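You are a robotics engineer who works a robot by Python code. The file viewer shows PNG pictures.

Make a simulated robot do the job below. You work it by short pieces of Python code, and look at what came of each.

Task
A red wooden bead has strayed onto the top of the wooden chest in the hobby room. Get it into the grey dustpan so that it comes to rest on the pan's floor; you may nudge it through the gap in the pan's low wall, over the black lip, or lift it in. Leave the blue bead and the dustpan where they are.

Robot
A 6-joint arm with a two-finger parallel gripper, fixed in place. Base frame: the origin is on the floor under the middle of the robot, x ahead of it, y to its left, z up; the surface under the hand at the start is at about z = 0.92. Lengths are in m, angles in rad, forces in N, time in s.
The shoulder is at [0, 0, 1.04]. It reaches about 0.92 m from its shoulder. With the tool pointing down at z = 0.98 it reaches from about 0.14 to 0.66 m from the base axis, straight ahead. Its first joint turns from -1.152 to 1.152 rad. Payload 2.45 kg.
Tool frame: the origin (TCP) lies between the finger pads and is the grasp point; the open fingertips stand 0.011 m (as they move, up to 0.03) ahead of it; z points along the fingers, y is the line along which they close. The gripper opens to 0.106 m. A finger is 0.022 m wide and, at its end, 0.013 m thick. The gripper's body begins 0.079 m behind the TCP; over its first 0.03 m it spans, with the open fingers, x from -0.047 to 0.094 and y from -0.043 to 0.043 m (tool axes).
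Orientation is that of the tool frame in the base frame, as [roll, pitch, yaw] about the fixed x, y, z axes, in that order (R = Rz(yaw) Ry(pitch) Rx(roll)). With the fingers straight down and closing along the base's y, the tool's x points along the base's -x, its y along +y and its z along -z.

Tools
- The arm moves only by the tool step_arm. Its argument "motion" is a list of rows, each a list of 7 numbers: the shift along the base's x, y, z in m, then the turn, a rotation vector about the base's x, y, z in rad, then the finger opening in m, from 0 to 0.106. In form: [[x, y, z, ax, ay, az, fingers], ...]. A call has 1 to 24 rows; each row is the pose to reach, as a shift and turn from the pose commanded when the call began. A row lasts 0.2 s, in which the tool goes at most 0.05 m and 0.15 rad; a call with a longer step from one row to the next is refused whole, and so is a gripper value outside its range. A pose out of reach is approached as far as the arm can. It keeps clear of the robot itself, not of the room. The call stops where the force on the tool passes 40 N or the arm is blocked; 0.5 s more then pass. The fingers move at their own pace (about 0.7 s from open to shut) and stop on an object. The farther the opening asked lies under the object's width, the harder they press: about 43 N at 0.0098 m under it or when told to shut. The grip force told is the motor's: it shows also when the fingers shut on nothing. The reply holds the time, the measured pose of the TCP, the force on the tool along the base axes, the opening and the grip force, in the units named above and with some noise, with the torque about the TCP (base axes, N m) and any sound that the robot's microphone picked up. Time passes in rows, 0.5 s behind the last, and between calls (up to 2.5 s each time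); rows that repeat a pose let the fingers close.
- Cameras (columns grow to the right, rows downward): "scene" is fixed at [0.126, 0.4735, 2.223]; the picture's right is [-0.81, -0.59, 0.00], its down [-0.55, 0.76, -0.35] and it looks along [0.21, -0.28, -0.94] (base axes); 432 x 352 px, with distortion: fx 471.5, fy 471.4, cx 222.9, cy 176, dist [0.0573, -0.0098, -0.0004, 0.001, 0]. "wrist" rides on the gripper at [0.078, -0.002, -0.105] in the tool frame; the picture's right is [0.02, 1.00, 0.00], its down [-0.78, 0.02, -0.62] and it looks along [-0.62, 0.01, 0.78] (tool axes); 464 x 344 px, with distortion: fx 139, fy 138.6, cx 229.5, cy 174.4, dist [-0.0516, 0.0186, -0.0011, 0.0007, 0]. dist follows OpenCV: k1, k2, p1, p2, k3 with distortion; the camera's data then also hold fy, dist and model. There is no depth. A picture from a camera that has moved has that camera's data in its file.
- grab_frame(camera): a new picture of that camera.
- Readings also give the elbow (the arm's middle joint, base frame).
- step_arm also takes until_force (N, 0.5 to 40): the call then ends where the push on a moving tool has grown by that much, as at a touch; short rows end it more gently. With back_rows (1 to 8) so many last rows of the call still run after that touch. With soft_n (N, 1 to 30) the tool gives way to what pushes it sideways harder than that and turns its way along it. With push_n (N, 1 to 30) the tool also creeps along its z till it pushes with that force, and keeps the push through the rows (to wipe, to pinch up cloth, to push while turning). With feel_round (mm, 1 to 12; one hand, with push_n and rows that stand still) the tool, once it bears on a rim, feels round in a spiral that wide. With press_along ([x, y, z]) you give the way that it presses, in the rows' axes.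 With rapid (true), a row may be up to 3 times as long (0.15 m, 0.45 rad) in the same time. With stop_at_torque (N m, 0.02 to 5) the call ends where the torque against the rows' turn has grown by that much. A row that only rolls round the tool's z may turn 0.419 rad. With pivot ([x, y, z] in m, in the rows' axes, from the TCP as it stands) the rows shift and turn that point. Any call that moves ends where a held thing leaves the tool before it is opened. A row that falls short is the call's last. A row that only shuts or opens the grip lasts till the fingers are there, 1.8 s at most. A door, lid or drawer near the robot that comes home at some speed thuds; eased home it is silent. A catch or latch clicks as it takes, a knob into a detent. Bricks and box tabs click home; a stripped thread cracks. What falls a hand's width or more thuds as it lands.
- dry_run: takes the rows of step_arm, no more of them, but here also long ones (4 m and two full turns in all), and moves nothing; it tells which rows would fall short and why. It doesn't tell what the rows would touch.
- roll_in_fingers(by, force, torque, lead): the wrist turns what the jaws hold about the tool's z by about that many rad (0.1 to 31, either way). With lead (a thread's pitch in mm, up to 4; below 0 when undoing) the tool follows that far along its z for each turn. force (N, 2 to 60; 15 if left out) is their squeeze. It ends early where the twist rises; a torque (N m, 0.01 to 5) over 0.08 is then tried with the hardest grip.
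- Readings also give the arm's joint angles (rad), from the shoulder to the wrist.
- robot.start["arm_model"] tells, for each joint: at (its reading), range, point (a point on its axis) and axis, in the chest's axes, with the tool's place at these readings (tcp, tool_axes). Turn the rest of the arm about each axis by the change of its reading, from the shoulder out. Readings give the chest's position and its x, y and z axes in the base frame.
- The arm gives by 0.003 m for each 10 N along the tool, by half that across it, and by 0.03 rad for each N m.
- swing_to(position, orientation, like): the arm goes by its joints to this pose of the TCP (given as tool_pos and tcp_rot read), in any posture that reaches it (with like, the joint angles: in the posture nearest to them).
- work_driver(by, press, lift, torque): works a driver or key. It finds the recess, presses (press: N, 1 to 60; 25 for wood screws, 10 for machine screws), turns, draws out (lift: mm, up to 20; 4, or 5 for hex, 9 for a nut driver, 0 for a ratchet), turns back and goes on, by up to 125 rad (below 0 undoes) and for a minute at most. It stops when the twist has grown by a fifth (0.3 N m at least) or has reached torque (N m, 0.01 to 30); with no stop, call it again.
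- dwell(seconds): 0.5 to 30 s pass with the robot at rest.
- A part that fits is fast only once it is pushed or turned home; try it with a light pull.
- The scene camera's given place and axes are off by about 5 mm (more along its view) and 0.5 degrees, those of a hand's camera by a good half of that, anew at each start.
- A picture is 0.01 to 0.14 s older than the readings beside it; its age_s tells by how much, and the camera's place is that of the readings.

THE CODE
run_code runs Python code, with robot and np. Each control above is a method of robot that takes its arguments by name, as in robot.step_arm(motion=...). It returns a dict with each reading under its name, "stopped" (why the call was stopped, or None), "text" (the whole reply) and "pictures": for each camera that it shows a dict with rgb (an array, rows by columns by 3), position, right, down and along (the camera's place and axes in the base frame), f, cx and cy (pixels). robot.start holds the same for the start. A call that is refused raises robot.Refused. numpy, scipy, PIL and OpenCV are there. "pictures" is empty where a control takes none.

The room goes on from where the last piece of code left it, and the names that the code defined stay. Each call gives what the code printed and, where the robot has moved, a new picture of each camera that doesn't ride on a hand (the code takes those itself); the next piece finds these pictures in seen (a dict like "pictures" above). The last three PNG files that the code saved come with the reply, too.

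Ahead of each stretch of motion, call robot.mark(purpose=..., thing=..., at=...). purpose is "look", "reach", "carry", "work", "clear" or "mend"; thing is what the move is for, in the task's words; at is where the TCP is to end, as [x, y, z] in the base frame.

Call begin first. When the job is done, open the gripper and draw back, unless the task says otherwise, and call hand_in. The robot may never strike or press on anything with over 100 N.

Request:
begin()

```text
The code runs in /workdir/runs/start0.
clock: 0.0
tool_pos: [0.3201, -0.0766, 1.2565]
tcp_rot: [3.14, 0.002, -3.141]
contact_force: [0.2, -0.3, -0.3]
ft_torque: [-0.06, 0.05, -0.02]
gripper_width: 0.1056
finger_force: 0.0
joint angles: [0.234, -0.087, 0.0, 1.094, 0.0, 1.569, -0.234]
elbow: [-0.0247, 0.0056, 1.3524]
chest position: [0.001, 0.0006, 1.0397]
chest axes: [[1.0, -0.0004, 0.0], [0.0004, 1.0, 0.0], [0.0, 0.0, 1.0]]
at 0 s; pictures: scene
```

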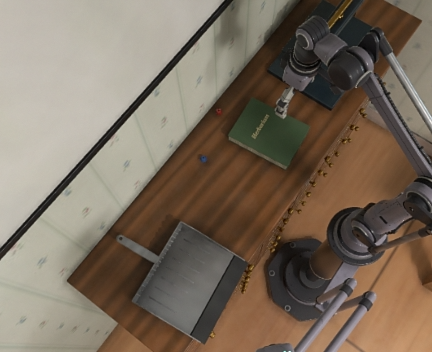

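```python
from PIL import Image
import cv2
print({k:(v if k not in('pictures',) else None) for k,v in robot.start.items()})
s=robot.grab_frame(camera='scene'); p=s['pictures']['scene']
print({k:v for k,v in p.items() if k!='rgb'})
S0=p
Image.fromarray(p['rgb']).resize((432*3,352*3),Image.LANCZOS).save('s.png')
w=robot.grab_frame(camera='wrist'); q=w['pictures']['wrist']
print({k:v for k,v in q.items() if k!='rgb'})
W0=q
Image.fromarray(q['rgb']).resize((464*3,344*3),Image.LANCZOS).save('w.png')
```

```text
{'stopped': None, 'text': 'clock: 0.0\ntool_pos: [0.3201, -0.0766, 1.2565]\ntcp_rot: [3.14, 0.002, -3.141]\ncontact_force: [0.2, -0.3, -0.3]\nft_torque: [-0.06, 0.05, -0.02]\ngripper_width: 0.1056\nfinger_force: 0.0\njoint angles: [0.234, -0.087, 0.0, 1.094, 0.0, 1.569, -0.234]\nelbow: [-0.0247, 0.0056, 1.3524]\nchest position: [0.001, 0.0006, 1.0397]\nchest axes: [[1.0, -0.0004, 0.0], [0.0004, 1.0, 0.0], [0.0, 0.0, 1.0]]', 'clock': 0.0, 'tool_pos': [0.3201, -0.0766, 1.2565], 'tcp_rot': [3.14, 0.002, -3.141], 'contact_force': [0.2, -0.3, -0.3], 'ft_torque': [-0.06, 0.05, -0.02], 'gripper_width': 0.1056, 'finger_force': 0.0, 'joint angles': [0.234, -0.087, 0.0, 1.094, 0.0, 1.569, -0.234], 'elbow': [-0.0247, 0.0056, 1.3524], 'chest position': [0.001, 0.0006, 1.0397], 'chest axes': [[1.0, -0.0004, 0.0], [0.0004, 1.0, 0.0], [0.0, 0.0, 1.0]], 'pictures': None, 'arm_model': {'at': [0.23457, -0.08709, 0.0, 1.09415, 0.0007, 1.56853, -0.23457], 'range': [[-1.11701, 1.11701], [-0.90757, 1.46608], [0.0, 0.0], [0.48869, 2.9147], [-2.86234, 2.86234], [-2.00713, 2.00713], [-3.00197, 3.00197]], 'point': [[0.0, 0.0, -0.115], [0.0, 0.0, 0.0], [-0.0079, 0.0019, 0.0932], [-0.0264, 0.0063, 0.3108], [0.2225, -0.0532, 0.4429], [0.3198, -0.0764, 0.4429], [0.3199, -0.0764, 0.3789]], 'axis':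 [[0.0, 0.0, -1.0], [0.0, 0.0, 0.0], [0.0, 0.0, 0.0], [0.0, 0.0, 0.0], [0.9726, -0.2324, 0.0], [0.2324, 0.9726, 0.0007], [0.0024, 0.0001, -1.0]], 'slides': [False, False, False, False, False, False, False], 'tcp': [0.3203, -0.0764, 0.2169], 'tool_axes': [[-1.0, 0.0, -0.0024], [-0.0001, 1.0, 0.0001], [0.0024, 0.0001, -1.0]]}}
{'position': array([0.126 , 0.4735, 2.223 ]), 'right': array([-0.8079, -0.5893,  0.    ]), 'down': array([-0.5516,  0.7562, -0.3519]), 'along': array([ 0.2074, -0.2843, -0.936 ]), 'f': 471.5, 'cx': 222.9, 'cy': 176.0, 'fy': 471.4, 'dist': array([ 0.0573, -0.0098, -0.0004,  0.001 ,  0.    ]), 'model': 'radial', 'age_s': 0.087}
{'position': array([ 0.2416, -0.0786,  1.3619]), 'right': array([-0.0216,  0.9998, -0.0011]), 'down': array([0.7813, 0.0175, 0.6239]), 'along': array([ 0.6238,  0.0126, -0.7815]), 'f': 139.0, 'cx': 229.5, 'cy': 174.4, 'fy': 138.6, 'dist': array([-0.0516,  0.0186, -0.0011,  0.0007,  0.    ]), 'model': 'radial', 'age_s': 0.035}
at 0 s; pictures: s.png, w.png
```

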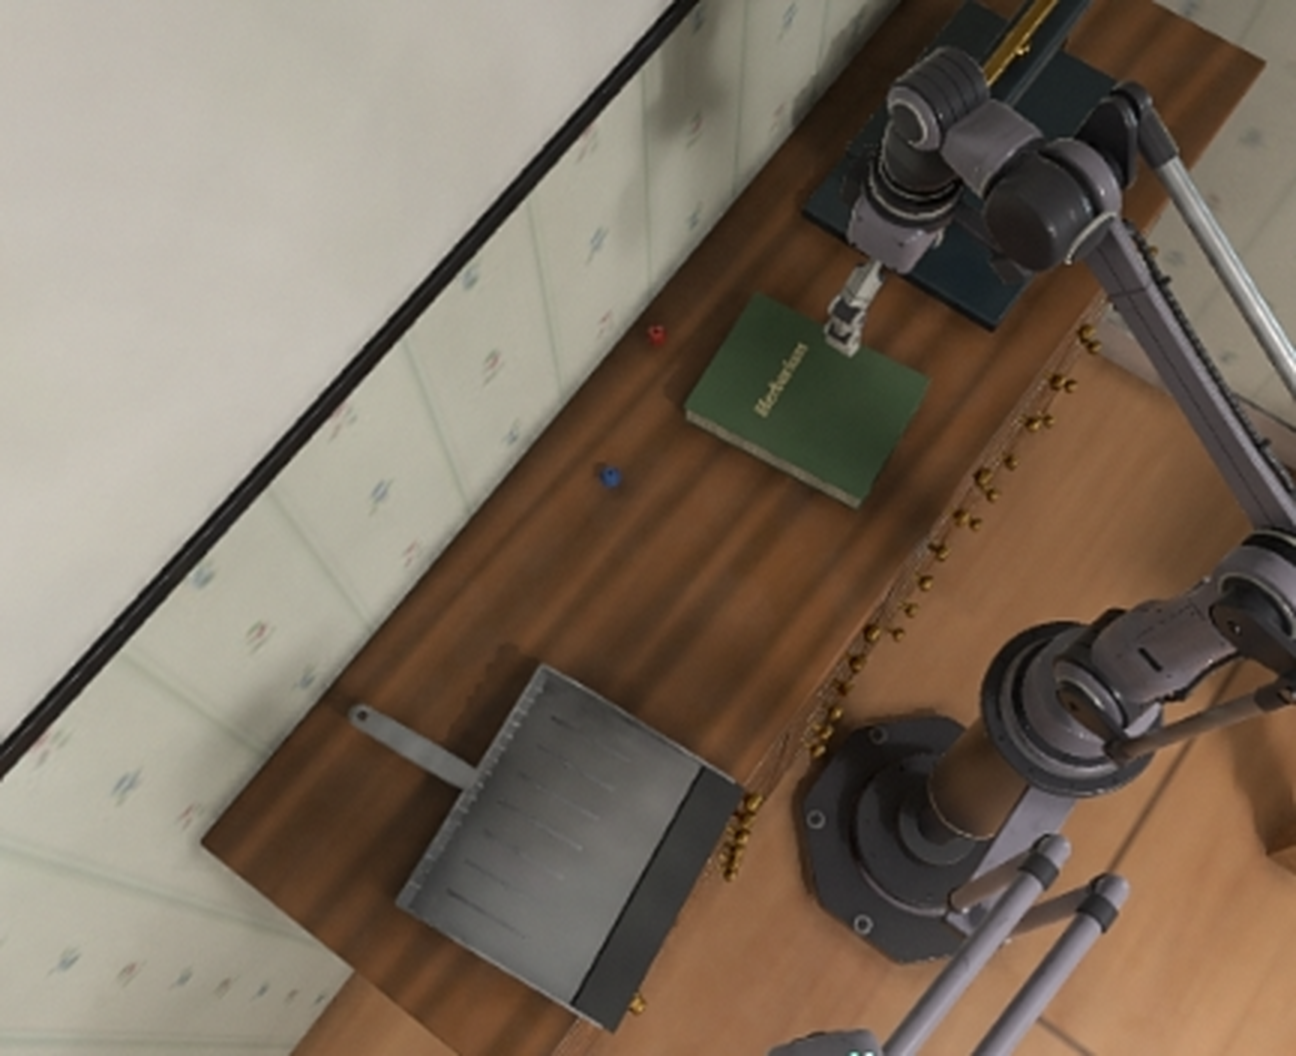

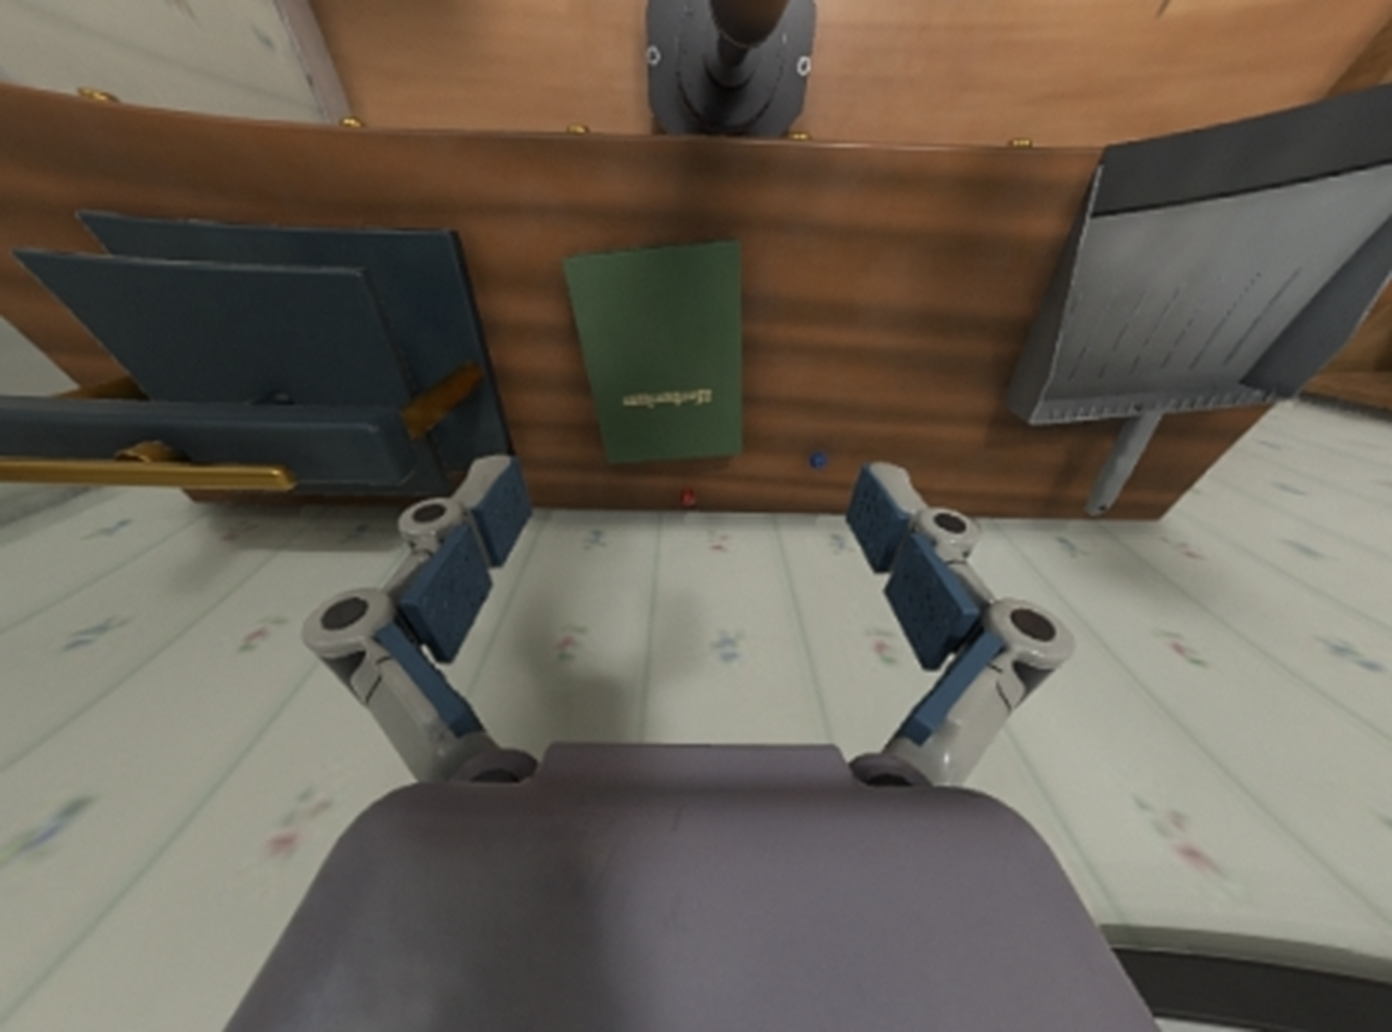

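```python
def ray(p,u,v):
    K=np.array([[p['f'],0,p['cx']],[0,p['fy'],p['cy']],[0,0,1]])
    n=cv2.undistortPointsIter(np.array([[[u,v]]],float),K,np.array(p['dist']),None,None,(cv2.TERM_CRITERIA_COUNT|cv2.TERM_CRITERIA_EPS,100,1e-9))[0,0]
    d=n[0]*np.array(p['right'])+n[1]*np.array(p['down'])+np.array(p['along'])
    return np.array(p['position']),d/np.linalg.norm(d)
def onz(p,u,v,z):
    o,d=ray(p,u,v); return o+d*(z-o[2])/d[2]
def proj(p,X):
    K=np.array([[p['f'],0,p['cx']],[0,p['fy'],p['cy']],[0,0,1]])
    R=np.array([p['right'],p['down'],p['along']]); c=(np.atleast_2d(X)-p['position'])@R.T
    return cv2.projectPoints(c.astype(float),np.zeros(3),np.zeros(3),K,np.array(p['dist']))[0][:,0]
def tri(rs):
    A=np.zeros((3,3));b=np.zeros(3)
    for o,d in rs:
        M=np.eye(3)-np.outer(d,d);A+=M;b+=M@o
    X=np.linalg.solve(A,b)
    return X,[np.linalg.norm(np.cross(X-o,d)) for o,d in rs]
np.set_printoptions(precision=4,suppress=True)
def s3(u,v): return ((u+.5)/3-.5,(v+.5)/3-.5)
pairs={'red':((657,335),(688,497)),'blue':((610,476),(818,460)),'book far -y':((759,294),(608,463)),'book far +y':((686,406),(742,455)),'book near +y':((860,499),(739,241)),'book near -y':((930,379),(565,260)),
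'pan lip -y':((742,787),(1104,147)),'pan back -y top':((543,664),(1031,423)),'pan back +y top':((398,904),(1290,398)),'handle hole':((361,714),(1100,508)),'chest corner':((203,843),(1163,519)),'lipinner':((702,767),(1092,217))}
for k,(a,b) in pairs.items():
    print(k,*tri([ray(S0,*s3(*a)),ray(W0,*s3(*b))]))
def crop(p,u,v,r,name,k=12):
    im=Image.fromarray(p['rgb']).crop((int(u-r),int(v-r),int(u+r),int(v+r))).resize((2*r*k,2*r*k),Image.BICUBIC); im.save(name)
def avg(cam,n=8):
    ps=[robot.grab_frame(camera=cam)['pictures'][cam] for i in range(n)]
    p=dict(ps[-1]); p['rgb']=np.mean([x['rgb'] for x in ps],0).round().astype(np.uint8)
    for k in('position','right','down','along'): p[k]=np.mean([x[k] for x in ps],0)
    return p
SA=avg('scene');WA=avg('wrist')
crop(SA,219,112,25,'a.png',16);crop(WA,229,165,25,'b.png',16);crop(SA,185,280,75,'c.png',6)
```

```text
red [ 0.5426 -0.0772  0.9366] [np.float64(0.004763195704145613), np.float64(0.004763195704145432)]
blue [0.4866 0.0748 0.937 ] [np.float64(0.004880663907835882), np.float64(0.004880663907836064)]
book far -y [ 0.4804 -0.1666  0.9601] [np.float64(0.003266295930391291), np.float64(0.0032662959303912395)]
book far +y [ 0.464  -0.0194  0.9672] [np.float64(0.003520987612117499), np.float64(0.003520987612117687)]
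book near +y [ 0.2712 -0.039   0.9696] [np.float64(0.004060680746086124), np.float64(0.004060680746086087)]
book near -y [ 0.2834 -0.1727  0.9937] [np.float64(0.0033193234057508295), np.float64(0.003319323405750783)]
pan lip -y [0.2065 0.2444 0.93  ] [np.float64(0.004624090960616394), np.float64(0.0046240909606164666)]
pan back -y top [0.414  0.2696 0.9775] [np.float64(0.003741449443595693), np.float64(0.003741449443595916)]
pan back +y top [0.3851 0.5076 0.9747] [np.float64(0.003357192556269775), np.float64(0.003357192556269833)]
handle hole [0.5139 0.4024 0.9847] [np.float64(0.0046283331240913345), np.float64(0.004628333124091335)]
chest corner [0.5686 0.5706 0.9303] [np.float64(0.004281153451732905), np.float64(0.004281153451732949)]
lipinner [0.247  0.2537 0.9425] [np.float64(0.0029543254517032246), np.float64(0.0029543254517032224)]
at 0 s; pictures: a.png, b.png, c.png
```

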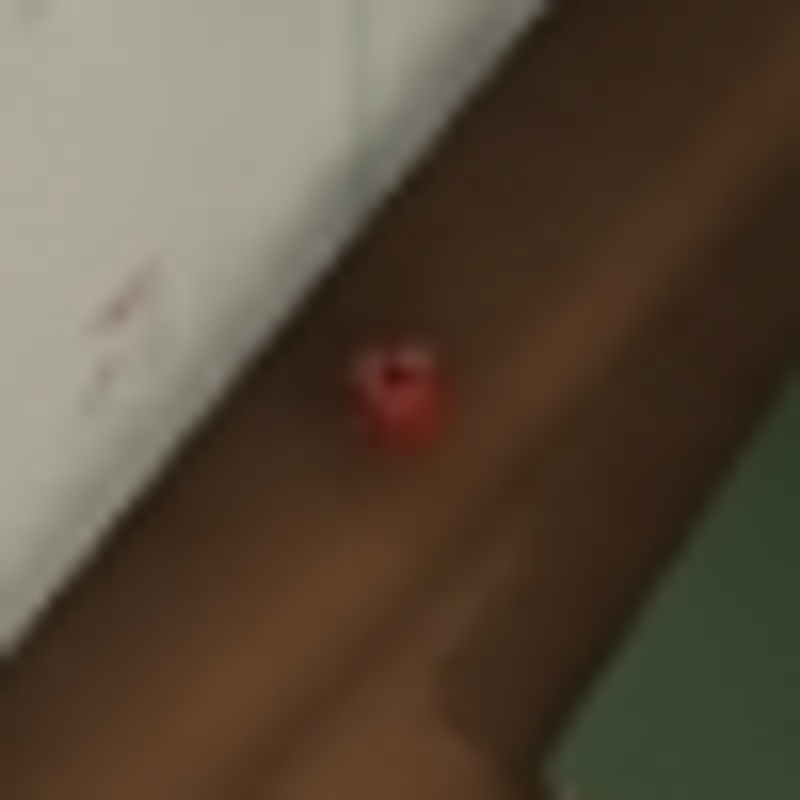

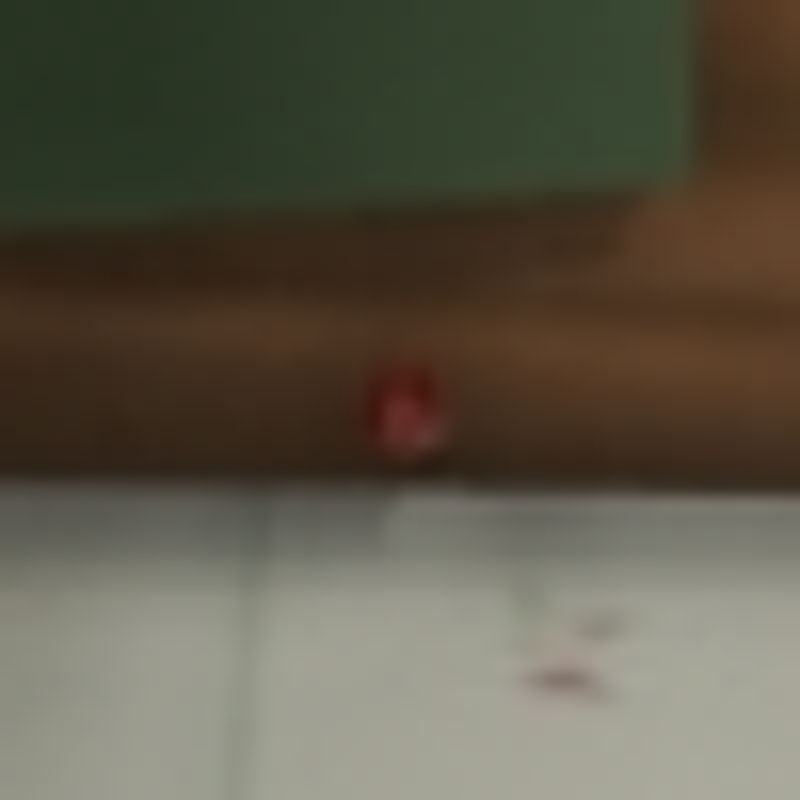

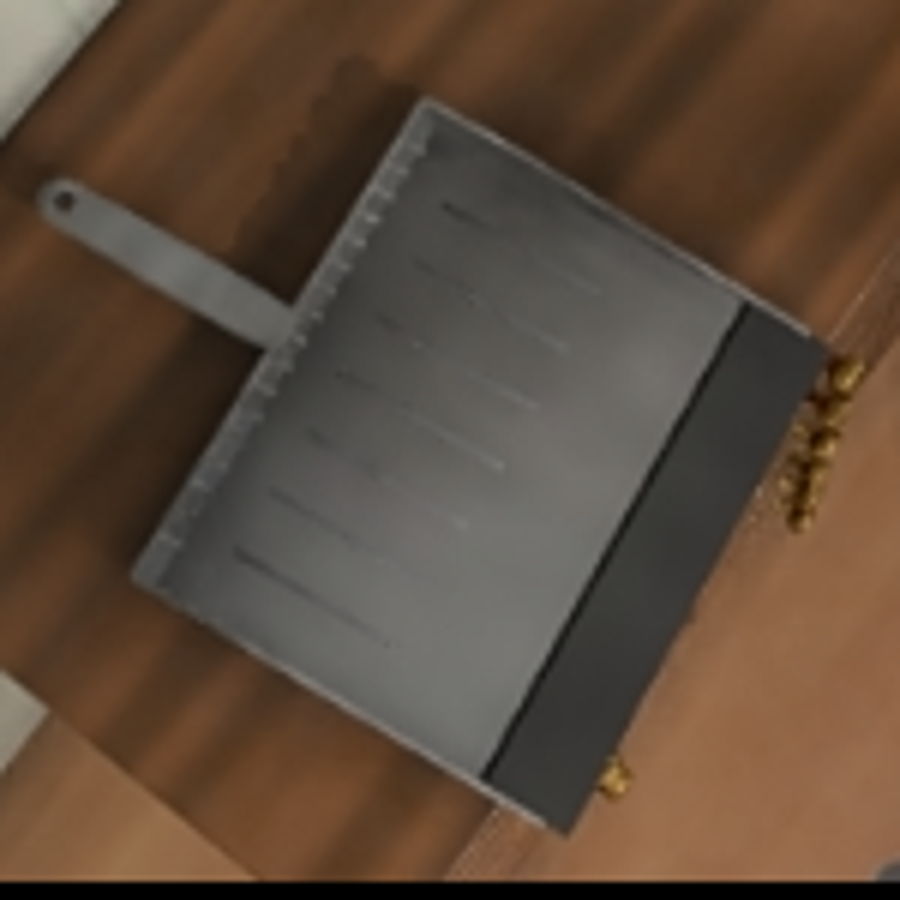

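```python
wp={'p1':((604,322),(718,542)),'b1':((597,243),(727,646)),'b2':((512,437),(838,543)),'p2':((490,365),(884,648)),'p3':((693,125),(568,641)),'p4':((258,635),(1186,652))}
for k,(a,b) in wp.items():
    print(k,*tri([ray(S0,*s3(*a)),ray(W0,*s3(*b))]))
def onx(p,u,v,x):
    o,d=ray(p,u,v); return o+d*(x-o[0])/d[0]
for a in [(690,5),(400,318),(5,762)]: print('rail',onx(S0,*s3(*a),0.585))
for a in [(1110,930),(1130,955),(1380,975),(1380,1025)]: print('rail w',onx(W0,*s3(*a),0.585))
for z in (0.92,0.93):
  for a in [(640,312),(470,520),(203,843),(900,5)]: print('edge',onz(S0,*s3(*a),z))
  for a in [(688,511),(850,515),(1163,519)]: print('edge w',onz(W0,*s3(*a),z))
  print('red',onz(S0,*s3(657,335),z+.009),onz(W0,*s3(688,497),z+.009))
Image.fromarray(WA['rgb']).resize((464*3,344*3),Image.LANCZOS).save('w.png')
crop(SA,300,70,70,'a.png',7)
```

```text
p1 [ 0.5802 -0.0398  0.9781] [np.float64(0.004874631380235409), np.float64(0.004874631380235393)]
b1 [ 0.5798 -0.0383  1.1274] [np.float64(0.003331844657791922), np.float64(0.0033318446577919173)]
b2 [0.5777 0.1101 0.9774] [np.float64(0.003132573781370905), np.float64(0.0031325737813709302)]
p2 [0.5796 0.1132 1.1293] [np.float64(0.0035476250225543035), np.float64(0.0035476250225543677)]
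p3 [ 0.5884 -0.1943  1.1185] [np.float64(0.003949381891867663), np.float64(0.003949381891867623)]
p4 [0.5762 0.4102 1.1342] [np.float64(0.0028253285201478903), np.float64(0.0028253285201478686)]
rail [ 0.585  -0.1833  1.2945]
rail [0.585  0.1785 1.3075]
rail [0.585  0.5783 1.2978]
rail w [0.585  0.1851 1.3235]
rail w [0.585  0.1877 1.333 ]
rail w [0.585  0.3151 1.3282]
rail w [0.585  0.29   1.3446]
edge [ 0.5823 -0.0993  0.92  ]
edge [0.5793 0.1861 0.92  ]
edge [0.5765 0.5704 0.92  ]
edge [ 0.5776 -0.587   0.92  ]
edge w [ 0.572  -0.0739  0.92  ]
edge w [0.5738 0.1433 0.92  ]
edge w [0.5714 0.5853 0.92  ]
red [ 0.549  -0.0842  0.929 ] [ 0.5431 -0.0745  0.929 ]
edge [ 0.5788 -0.0949  0.93  ]
edge [0.5759 0.1883 0.93  ]
edge [0.5731 0.5696 0.93  ]
edge [ 0.5741 -0.5789  0.93  ]
edge w [ 0.5645 -0.074   0.93  ]
edge w [0.5663 0.1383 0.93  ]
edge w [0.564  0.5703 0.93  ]
red [ 0.5458 -0.0799  0.939 ] [ 0.5362 -0.0746  0.939 ]
at 0 s; pictures: w.png, a.png
```

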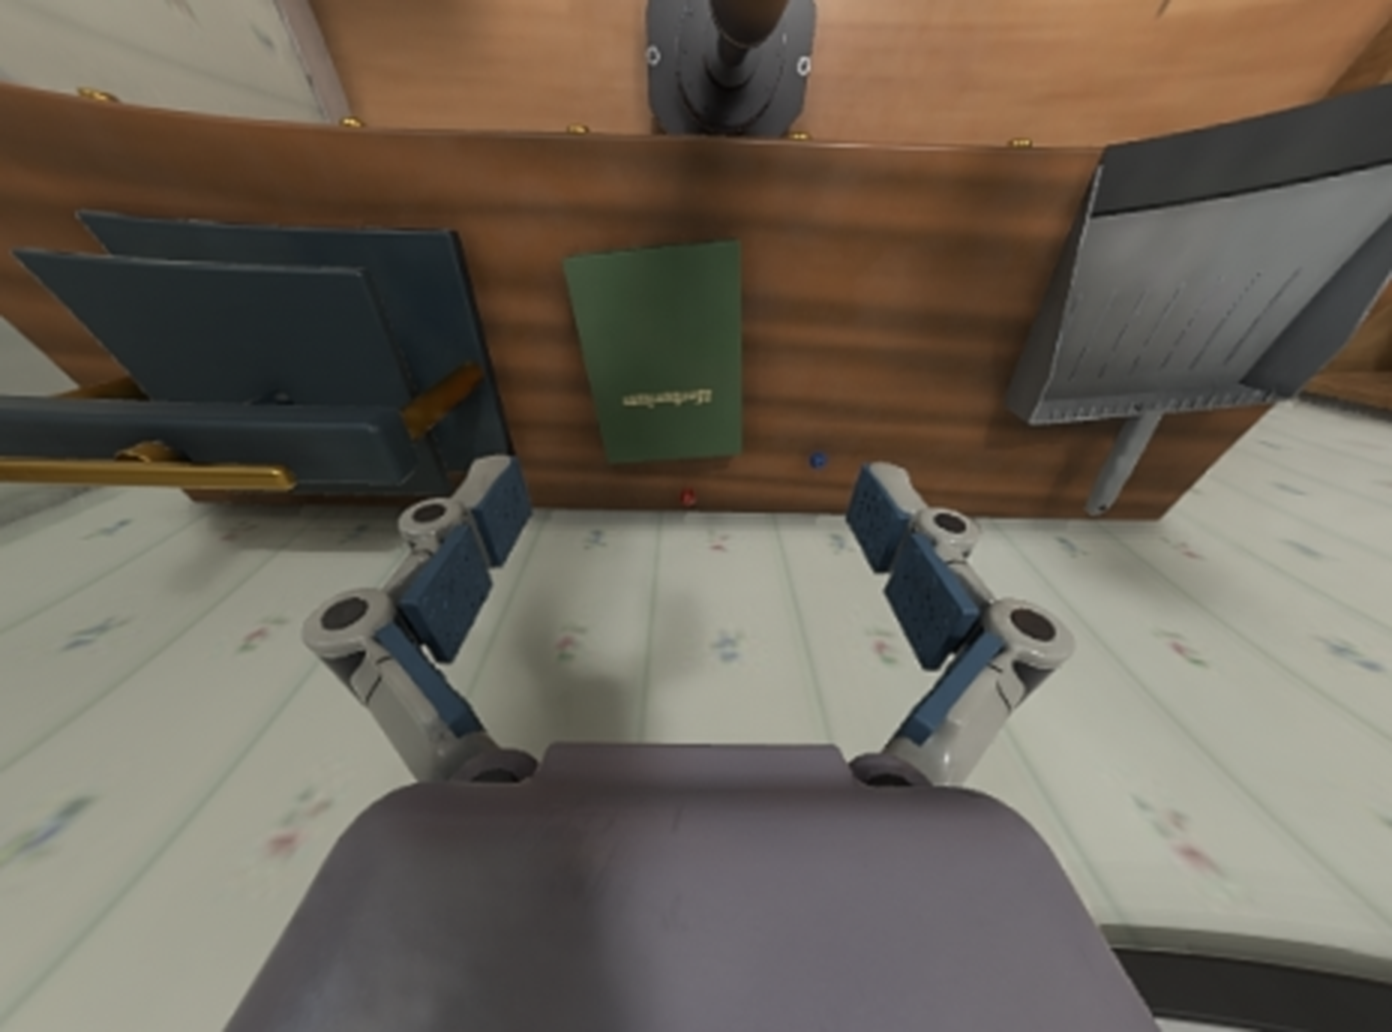

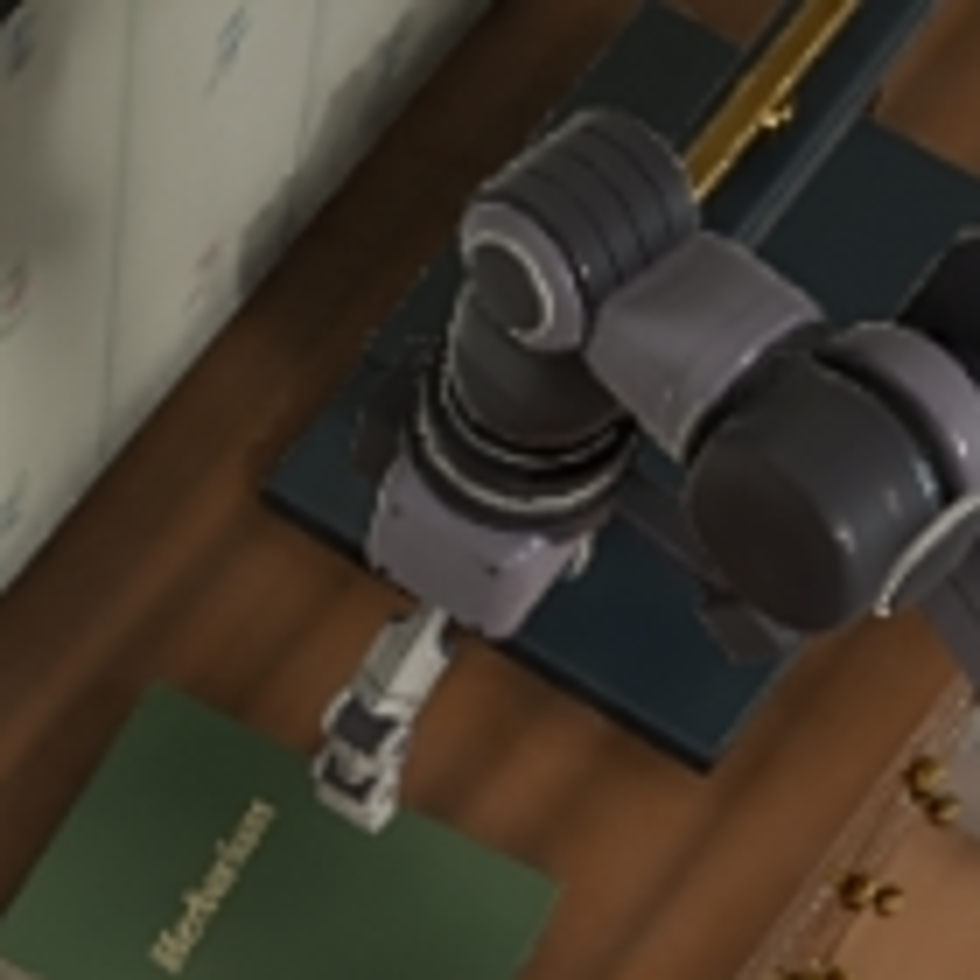

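```python
def ony(p,u,v,y):
    o,d=ray(p,u,v); return o+d*(y-o[1])/d[1]
for a in [(352,440),(375,470),(385,370),(370,340),(415,275),(700,610),(745,660)]:
    print(a,ony(S0,230+a[0]/7,a[1]/7,-0.08)-np.array([0.3201,-0.0766,1.2565]))
im=SA['rgb'][0:140,230:370].astype(float); im=(255*(im/255)**0.5).astype(np.uint8)
Image.fromarray(im).resize((980,980),Image.BICUBIC).save('a.png')
from scipy.spatial.transform import Rotation as Rot
R0=Rot.from_euler('xyz',robot.start['tcp_rot']); P0=np.array(robot.start['tool_pos'])
Rdown=Rot.from_matrix(np.diag([-1.,1,-1]))
lean=np.radians(17)
Rg=Rot.from_rotvec([0,-lean,0])*Rdown
print(Rg.as_matrix())
zt=Rg.as_matrix()[:,2]
B=np.array([0.544,-0.076,0.929])
Pg=B-zt*0.025
Ppre=Pg-zt*0.075
rv=(Rg*R0.inv()).as_rotvec()
print(Pg,Ppre,rv)
print(robot.dry_run(motion=[[*(Ppre-P0),*rv,0.045],[*(Pg-P0),*rv,0.045]])['text'])
```

```text
(352, 440) [ 0.055  -0.0034  0.0873]
(375, 470) [ 0.0453 -0.0034  0.0795]
(385, 370) [ 0.0489 -0.0034  0.1287]
(370, 340) [ 0.0556 -0.0034  0.1379]
(415, 275) [ 0.0458 -0.0034  0.1763]
(700, 610) [-0.067  -0.0034  0.1052]
(745, 660) [-0.0854 -0.0034  0.0946]
[[-0.9563  0.      0.2924]
 [ 0.      1.      0.    ]
 [-0.2924  0.     -0.9563]]
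[ 0.5367 -0.076   0.9529] [ 0.5148 -0.076   1.0246] [-0.0015 -0.2947 -0.0008]
every row is in reach
at 0 s; pictures: scene, a.png
```

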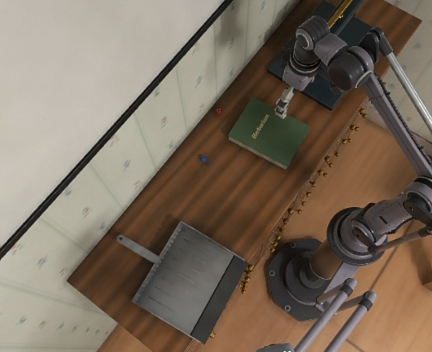

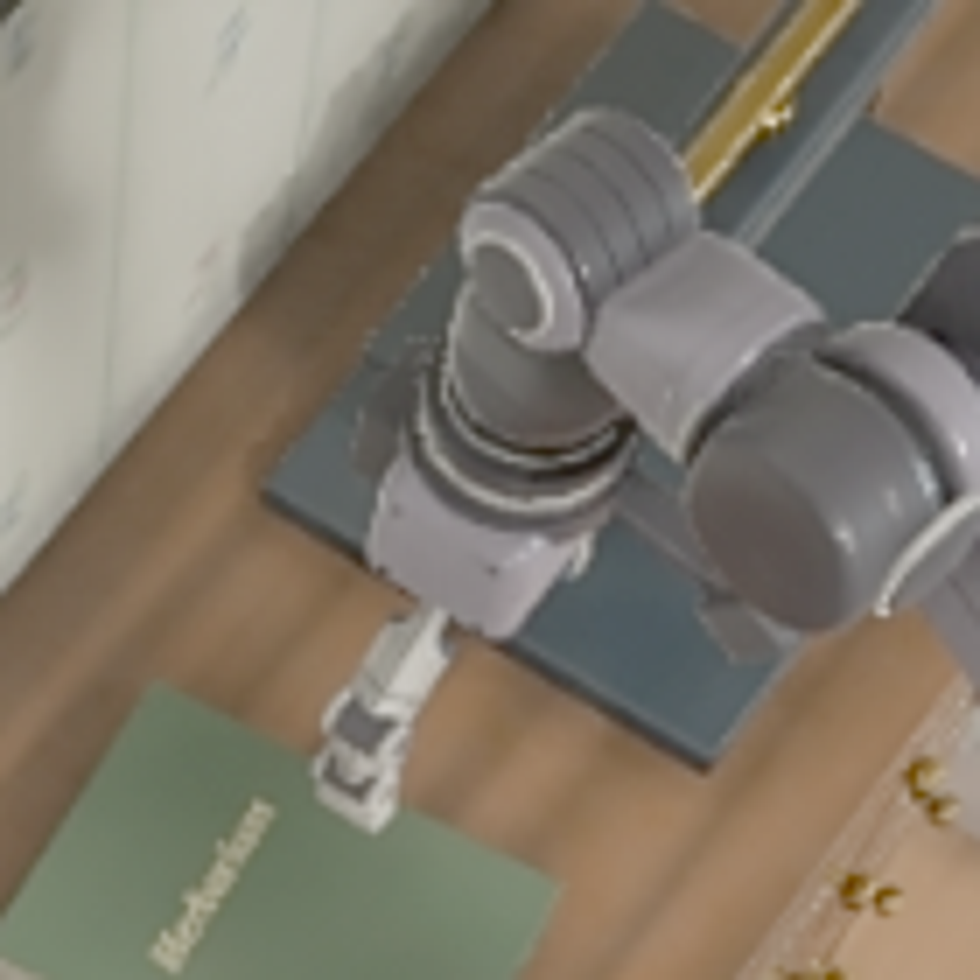

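```python
lean=np.radians(18)
Rg=Rot.from_rotvec([0,-lean,0])*Rdown; zt=Rg.as_matrix()[:,2]
Pg=B-zt*0.025; Ppre=Pg-zt*0.055
rv=(Rg*R0.inv()).as_rotvec()
def ease(t): return 3*t**2-2*t**3
n=11
rows=[[*((Ppre-P0)*ease(i/n)),*(rv*ease(min(1,i/(n-1)))),0.1056+(0.04-0.1056)*min(1,i/(n-3))] for i in range(1,n+1)]
robot.mark(purpose='reach',thing='red wooden bead',at=Pg.tolist())
r=robot.step_arm(motion=[[float(x) for x in row] for row in rows]); print(r['text'])
Pc=Ppre.copy()
W1=avg('wrist');S1=avg('scene')
print({k:v for k,v in W1.items() if k!='rgb'})
Image.fromarray(W1['rgb']).resize((464*3,344*3),Image.LANCZOS).save('w.png')
crop(W1,230,150,50,'b.png',10)
crop(S1,230,100,60,'a.png',8)
```

```text
clock: 2.7
tool_pos: [0.518, -0.076, 1.0061]
tcp_rot: [-3.136, 0.318, 3.141]
contact_force: [0.6, 0.0, 0.8]
ft_torque: [0.02, -0.01, -0.01]
gripper_width: 0.0397
finger_force: 0.0
joint angles: [0.166, 0.3, 0.0, 1.991, 0.049, 1.258, -0.173]
elbow: [0.0931, -0.0183, 1.3373]
joints allow a turn about the tool's z of: [3.142, -2.793]
chest position: [0.001, 0.0006, 1.0397]
chest axes: [[1.0, 0.0, 0.0], [0.0, 1.0, 0.0], [0.0, 0.0, 1.0]]
{'position': array([ 0.4123, -0.0771,  1.0816]), 'right': array([-0.019 ,  0.9997, -0.0132]), 'down': array([0.5529, 0.0215, 0.833 ]), 'along': array([ 0.833 ,  0.0085, -0.5531]), 'f': 139.0, 'cx': 229.5, 'cy': 174.4, 'fy': 138.6, 'dist': array([-0.0516,  0.0186, -0.0011,  0.0007,  0.    ]), 'model': 'radial', 'age_s': 0.039}
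at 3 s; pictures: scene, w.png, b.png, a.png
```

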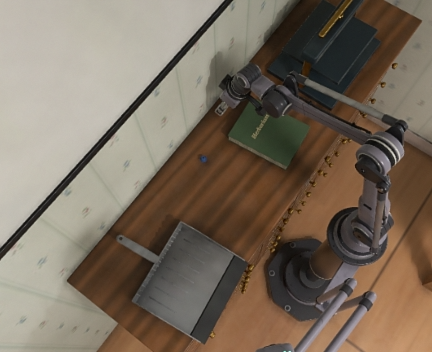

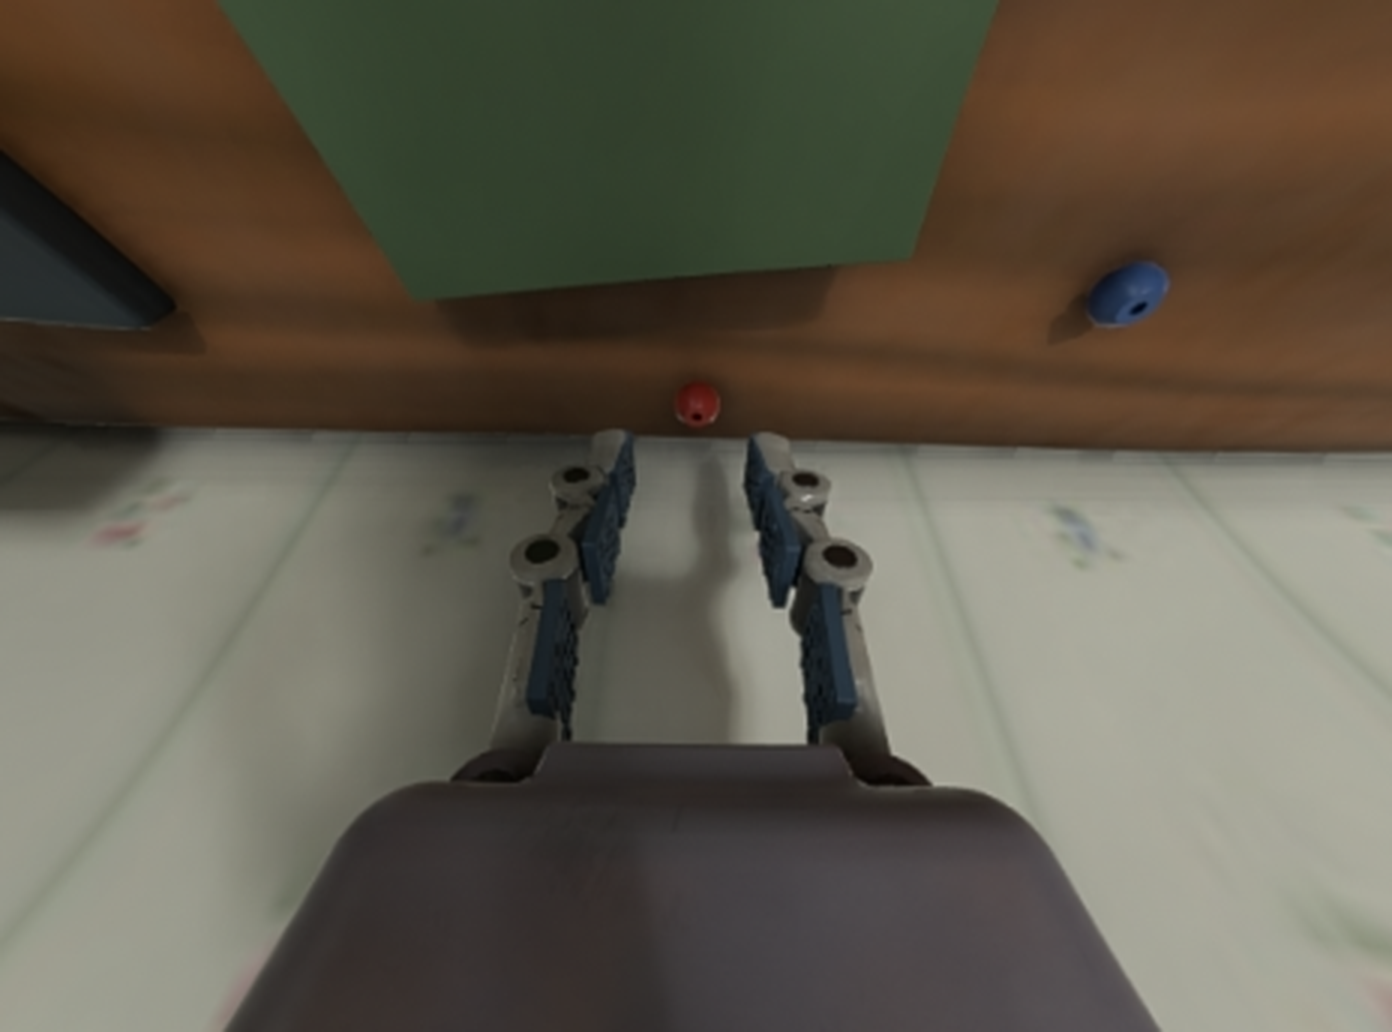

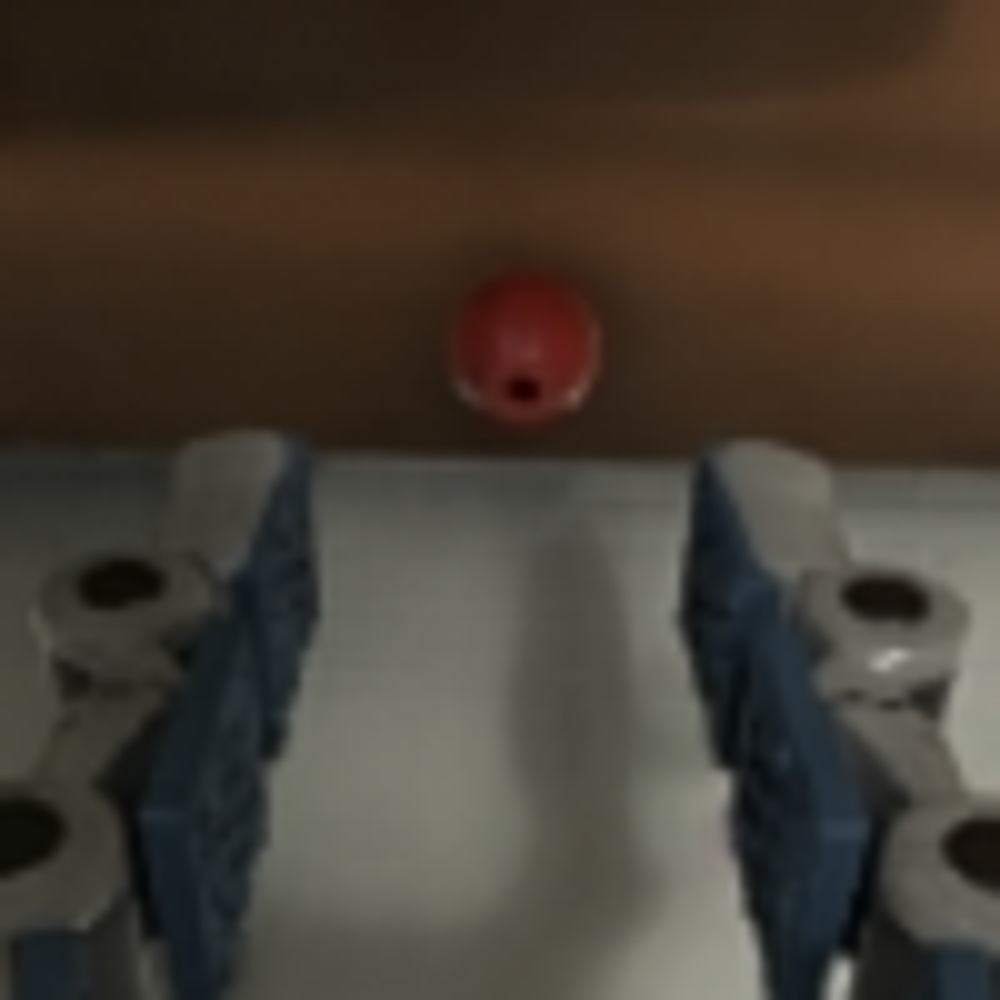

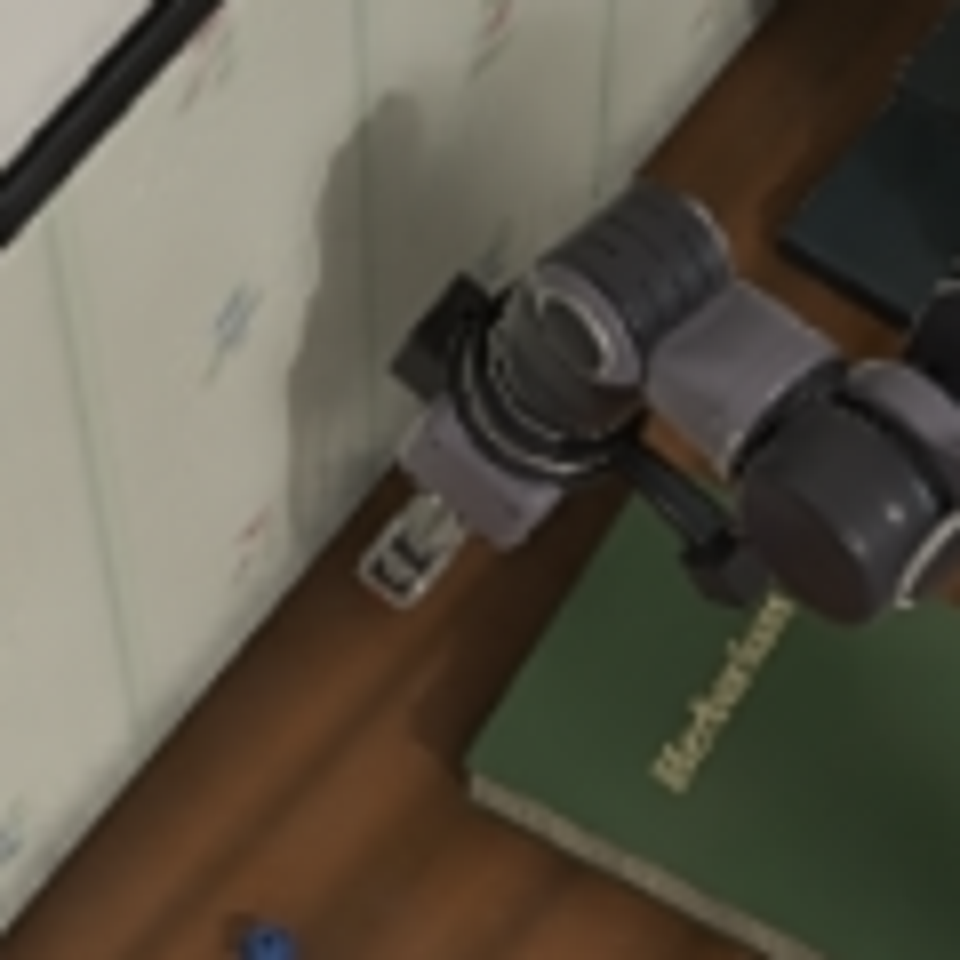

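```python
def c10(u,v): return (180+(u+.5)/10-.5,100+(v+.5)/10-.5)
def cen(p,u,v,r,ch):
    im=p['rgb'][int(v-r):int(v+r+1),int(u-r):int(u+r+1)].astype(float)
    if ch=='r': m=im[...,0]-1.6*im[...,1]
    else: m=im[...,2]-0.55*im[...,0]
    m=np.clip(m-np.median(m)-4,0,None); m=np.clip(m/(0.5*m.max()),0,1)
    yy,xx=np.mgrid[:m.shape[0],:m.shape[1]]
    return int(u-r)+(m*xx).sum()/m.sum(),int(v-r)+(m*yy).sum()/m.sum(),2*np.sqrt(m.sum()/np.pi)
a0=cen(WA,229,165,6,'r');a1=cen(W1,232,134,11,'r');as_=cen(SA,219,111,6,'r');print(a0,a1,as_,c10(525,347))
X,e=tri([ray(WA,*a0[:2]),ray(W1,*c10(525,347))]);print('red',X,e)
dep=(X-W1['position'])@W1['along'];print('diam',15/139*dep)
b0=cen(WA,272,153,7,'b');b1=cen(W1,376,98,20,'b');print(b0,b1)
print('blue',tri([ray(WA,*b0[:2]),ray(W1,*b1[:2])]))
print('book',tri([ray(WA,*s3(608,463)),ray(W1,*s3(415,300))]),tri([ray(WA,*s3(742,455)),ray(W1,*s3(912,259))]))
print('wall',tri([ray(WA,*s3(838,543)),ray(W1,*s3(1078,530))]),tri([ray(WA,*s3(594,539)),ray(W1,*s3(458,520))]))
print('press',tri([ray(WA,*s3(513,455)),ray(W1,*s3(177,305))]))
# fingers in tool frame
rr=robot.grab_frame(camera='wrist');print(rr['text'])
Pm=np.array(r['tool_pos']);Rm=Rot.from_euler('xyz',r['tcp_rot']).as_matrix()
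def toolray(p,uv):
    o,d=ray(p,*uv);return Rm.T@(o-Pm),Rm.T@d
for nm,uv,x in [('L near',(308,443),0.011),('R near',(697,455),0.011),('L far',(320,610),-0.011),('R far',(682,612),-0.011),('L near pad rear',(258,575),0.011),('R near pad rear',(738,590),0.011)]:
    o,d=toolray(W1,c10(*uv));print(nm,o+d*(x-o[0])/d[0], o+d*(np.sign(d[1])*0.0198-o[1])/d[1])
print(o,'bead in tool',Rm.T@(X-Pm))
for z in (0.925,0.929,0.933,0.937): 
    Y=onz(W1,*c10(525,347),z);print(Y,Rm.T@(Y-Pm))
for a in [(390,365),(465,272)]:
    for y in(-0.056,-0.096): Y=ony(S1,170+a[0]/8,40+a[1]/8,y);print(a,Y)
```

```text
(np.float64(228.6345703125), np.float64(164.915234375), np.float64(6.068808122563882)) (np.float64(231.9790552803257), np.float64(133.70387992348066), np.float64(14.468412367624973)) (np.float64(218.7401696222051), np.float64(111.94114623490105), np.float64(6.650842500715685)) (232.05, 134.25)
red [ 0.5388 -0.0746  0.9322] [np.float64(0.0013527454270430984), np.float64(0.0013527454270431114)]
diam 0.020285263799844452
(np.float64(272.42048258842885), np.float64(152.84064527922493), np.float64(6.429372938063133)) (np.float64(376.26471926883534), np.float64(97.73641999564649), np.float64(23.224804436656445))
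blue (array([0.483 , 0.0775, 0.9333]), [np.float64(5.369834901811694e-05), np.float64(5.3698349018230996e-05)])
book (array([ 0.4831, -0.1663,  0.9501]), [np.float64(0.00022784866440445537), np.float64(0.0002278486644044104)]) (array([ 0.4636, -0.0173,  0.9602]), [np.float64(0.0006077676300894103), np.float64(0.000607767630089412)])
wall (array([0.5758, 0.1132, 0.9734]), [np.float64(0.0015691930851023553), np.float64(0.0015691930851024)]) (array([ 0.5825, -0.1905,  0.9687]), [np.float64(0.0005782645915017587), np.float64(0.0005782645915015832)])
press (array([ 0.502 , -0.2919,  0.9124]), [np.float64(0.005010654645882258), np.float64(0.005010654645882414)])
taken
L near [ 0.011  -0.0207  0.0308] [ 0.0141 -0.0198  0.0244]
R near [0.011  0.0205 0.0298] [0.0132 0.0198 0.0254]
L far [-0.011  -0.0208  0.0324] [-0.0064 -0.0198  0.0252]
R far [-0.011   0.0216  0.0335] [-0.0043  0.0198  0.0229]
L near pad rear [ 0.011  -0.0222  0.0037] [ 0.0188 -0.0198 -0.0092]
R near pad rear [0.011  0.0212 0.0027] [ 0.0151  0.0198 -0.0039]
[ 0.0768 -0.0017 -0.1048] bead in tool [0.0034 0.0019 0.0767]
[ 0.5446 -0.073   0.925 ] [0.0001 0.0034 0.0853]
[ 0.5412 -0.0731  0.929 ] [0.0021 0.0033 0.0805]
[ 0.5378 -0.0733  0.933 ] [0.004  0.0032 0.0756]
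[ 0.5345 -0.0734  0.937 ] [0.006  0.003  0.0708]
(390, 365) [ 0.5259 -0.056   1.1375]
(390, 365) [ 0.5561 -0.096   1.0555]
(465, 272) [ 0.4964 -0.056   1.2197]
(465, 272) [ 0.5244 -0.096   1.1439]
at 3 s; pictures: none, as the robot has not moved
```

```python
B=np.array([0.540,-0.0735,0.931]);RG=Rg.as_matrix()
Pg=B-RG@np.array([0.003,0,0.024])
P1=Pg+np.array([0,0,0.005])
def L(rows): return [[float(x) for x in row] for row in rows]
n=5
robot.mark(purpose='reach',thing='red wooden bead',at=Pg.tolist())
r=robot.step_arm(motion=L([[*((P1-Pc)*ease(i/n)),0,0,0,0.04] for i in range(1,n+1)]));print(P1,r['text'])
Pc=P1.copy()
W2=avg('wrist');S2=avg('scene')
Image.fromarray(W2['rgb']).resize((464*3,344*3),Image.LANCZOS).save('w.png')
crop(W2,230,150,50,'b.png',10)
crop(S2,230,100,60,'a.png',8)
```

```text
[ 0.5354 -0.0735  0.9598] clock: 4.2
tool_pos: [0.5342, -0.0736, 0.9591]
tcp_rot: [-3.136, 0.318, 3.141]
contact_force: [1.2, -0.2, -0.3]
ft_torque: [0.0, 0.0, -0.01]
gripper_width: 0.0397
finger_force: 0.1
joint angles: [0.155, 0.414, 0.0, 2.126, 0.045, 1.258, -0.162]
elbow: [0.1271, -0.0204, 1.3276]
joints allow a turn about the tool's z of: [3.142, -2.793]
chest position: [0.001, 0.0006, 1.0397]
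chest axes: [[1.0, 0.0, 0.0], [0.0, 1.0, 0.0], [0.0, 0.0, 1.0]]
at 4 s; pictures: scene, w.png, b.png, a.png
```

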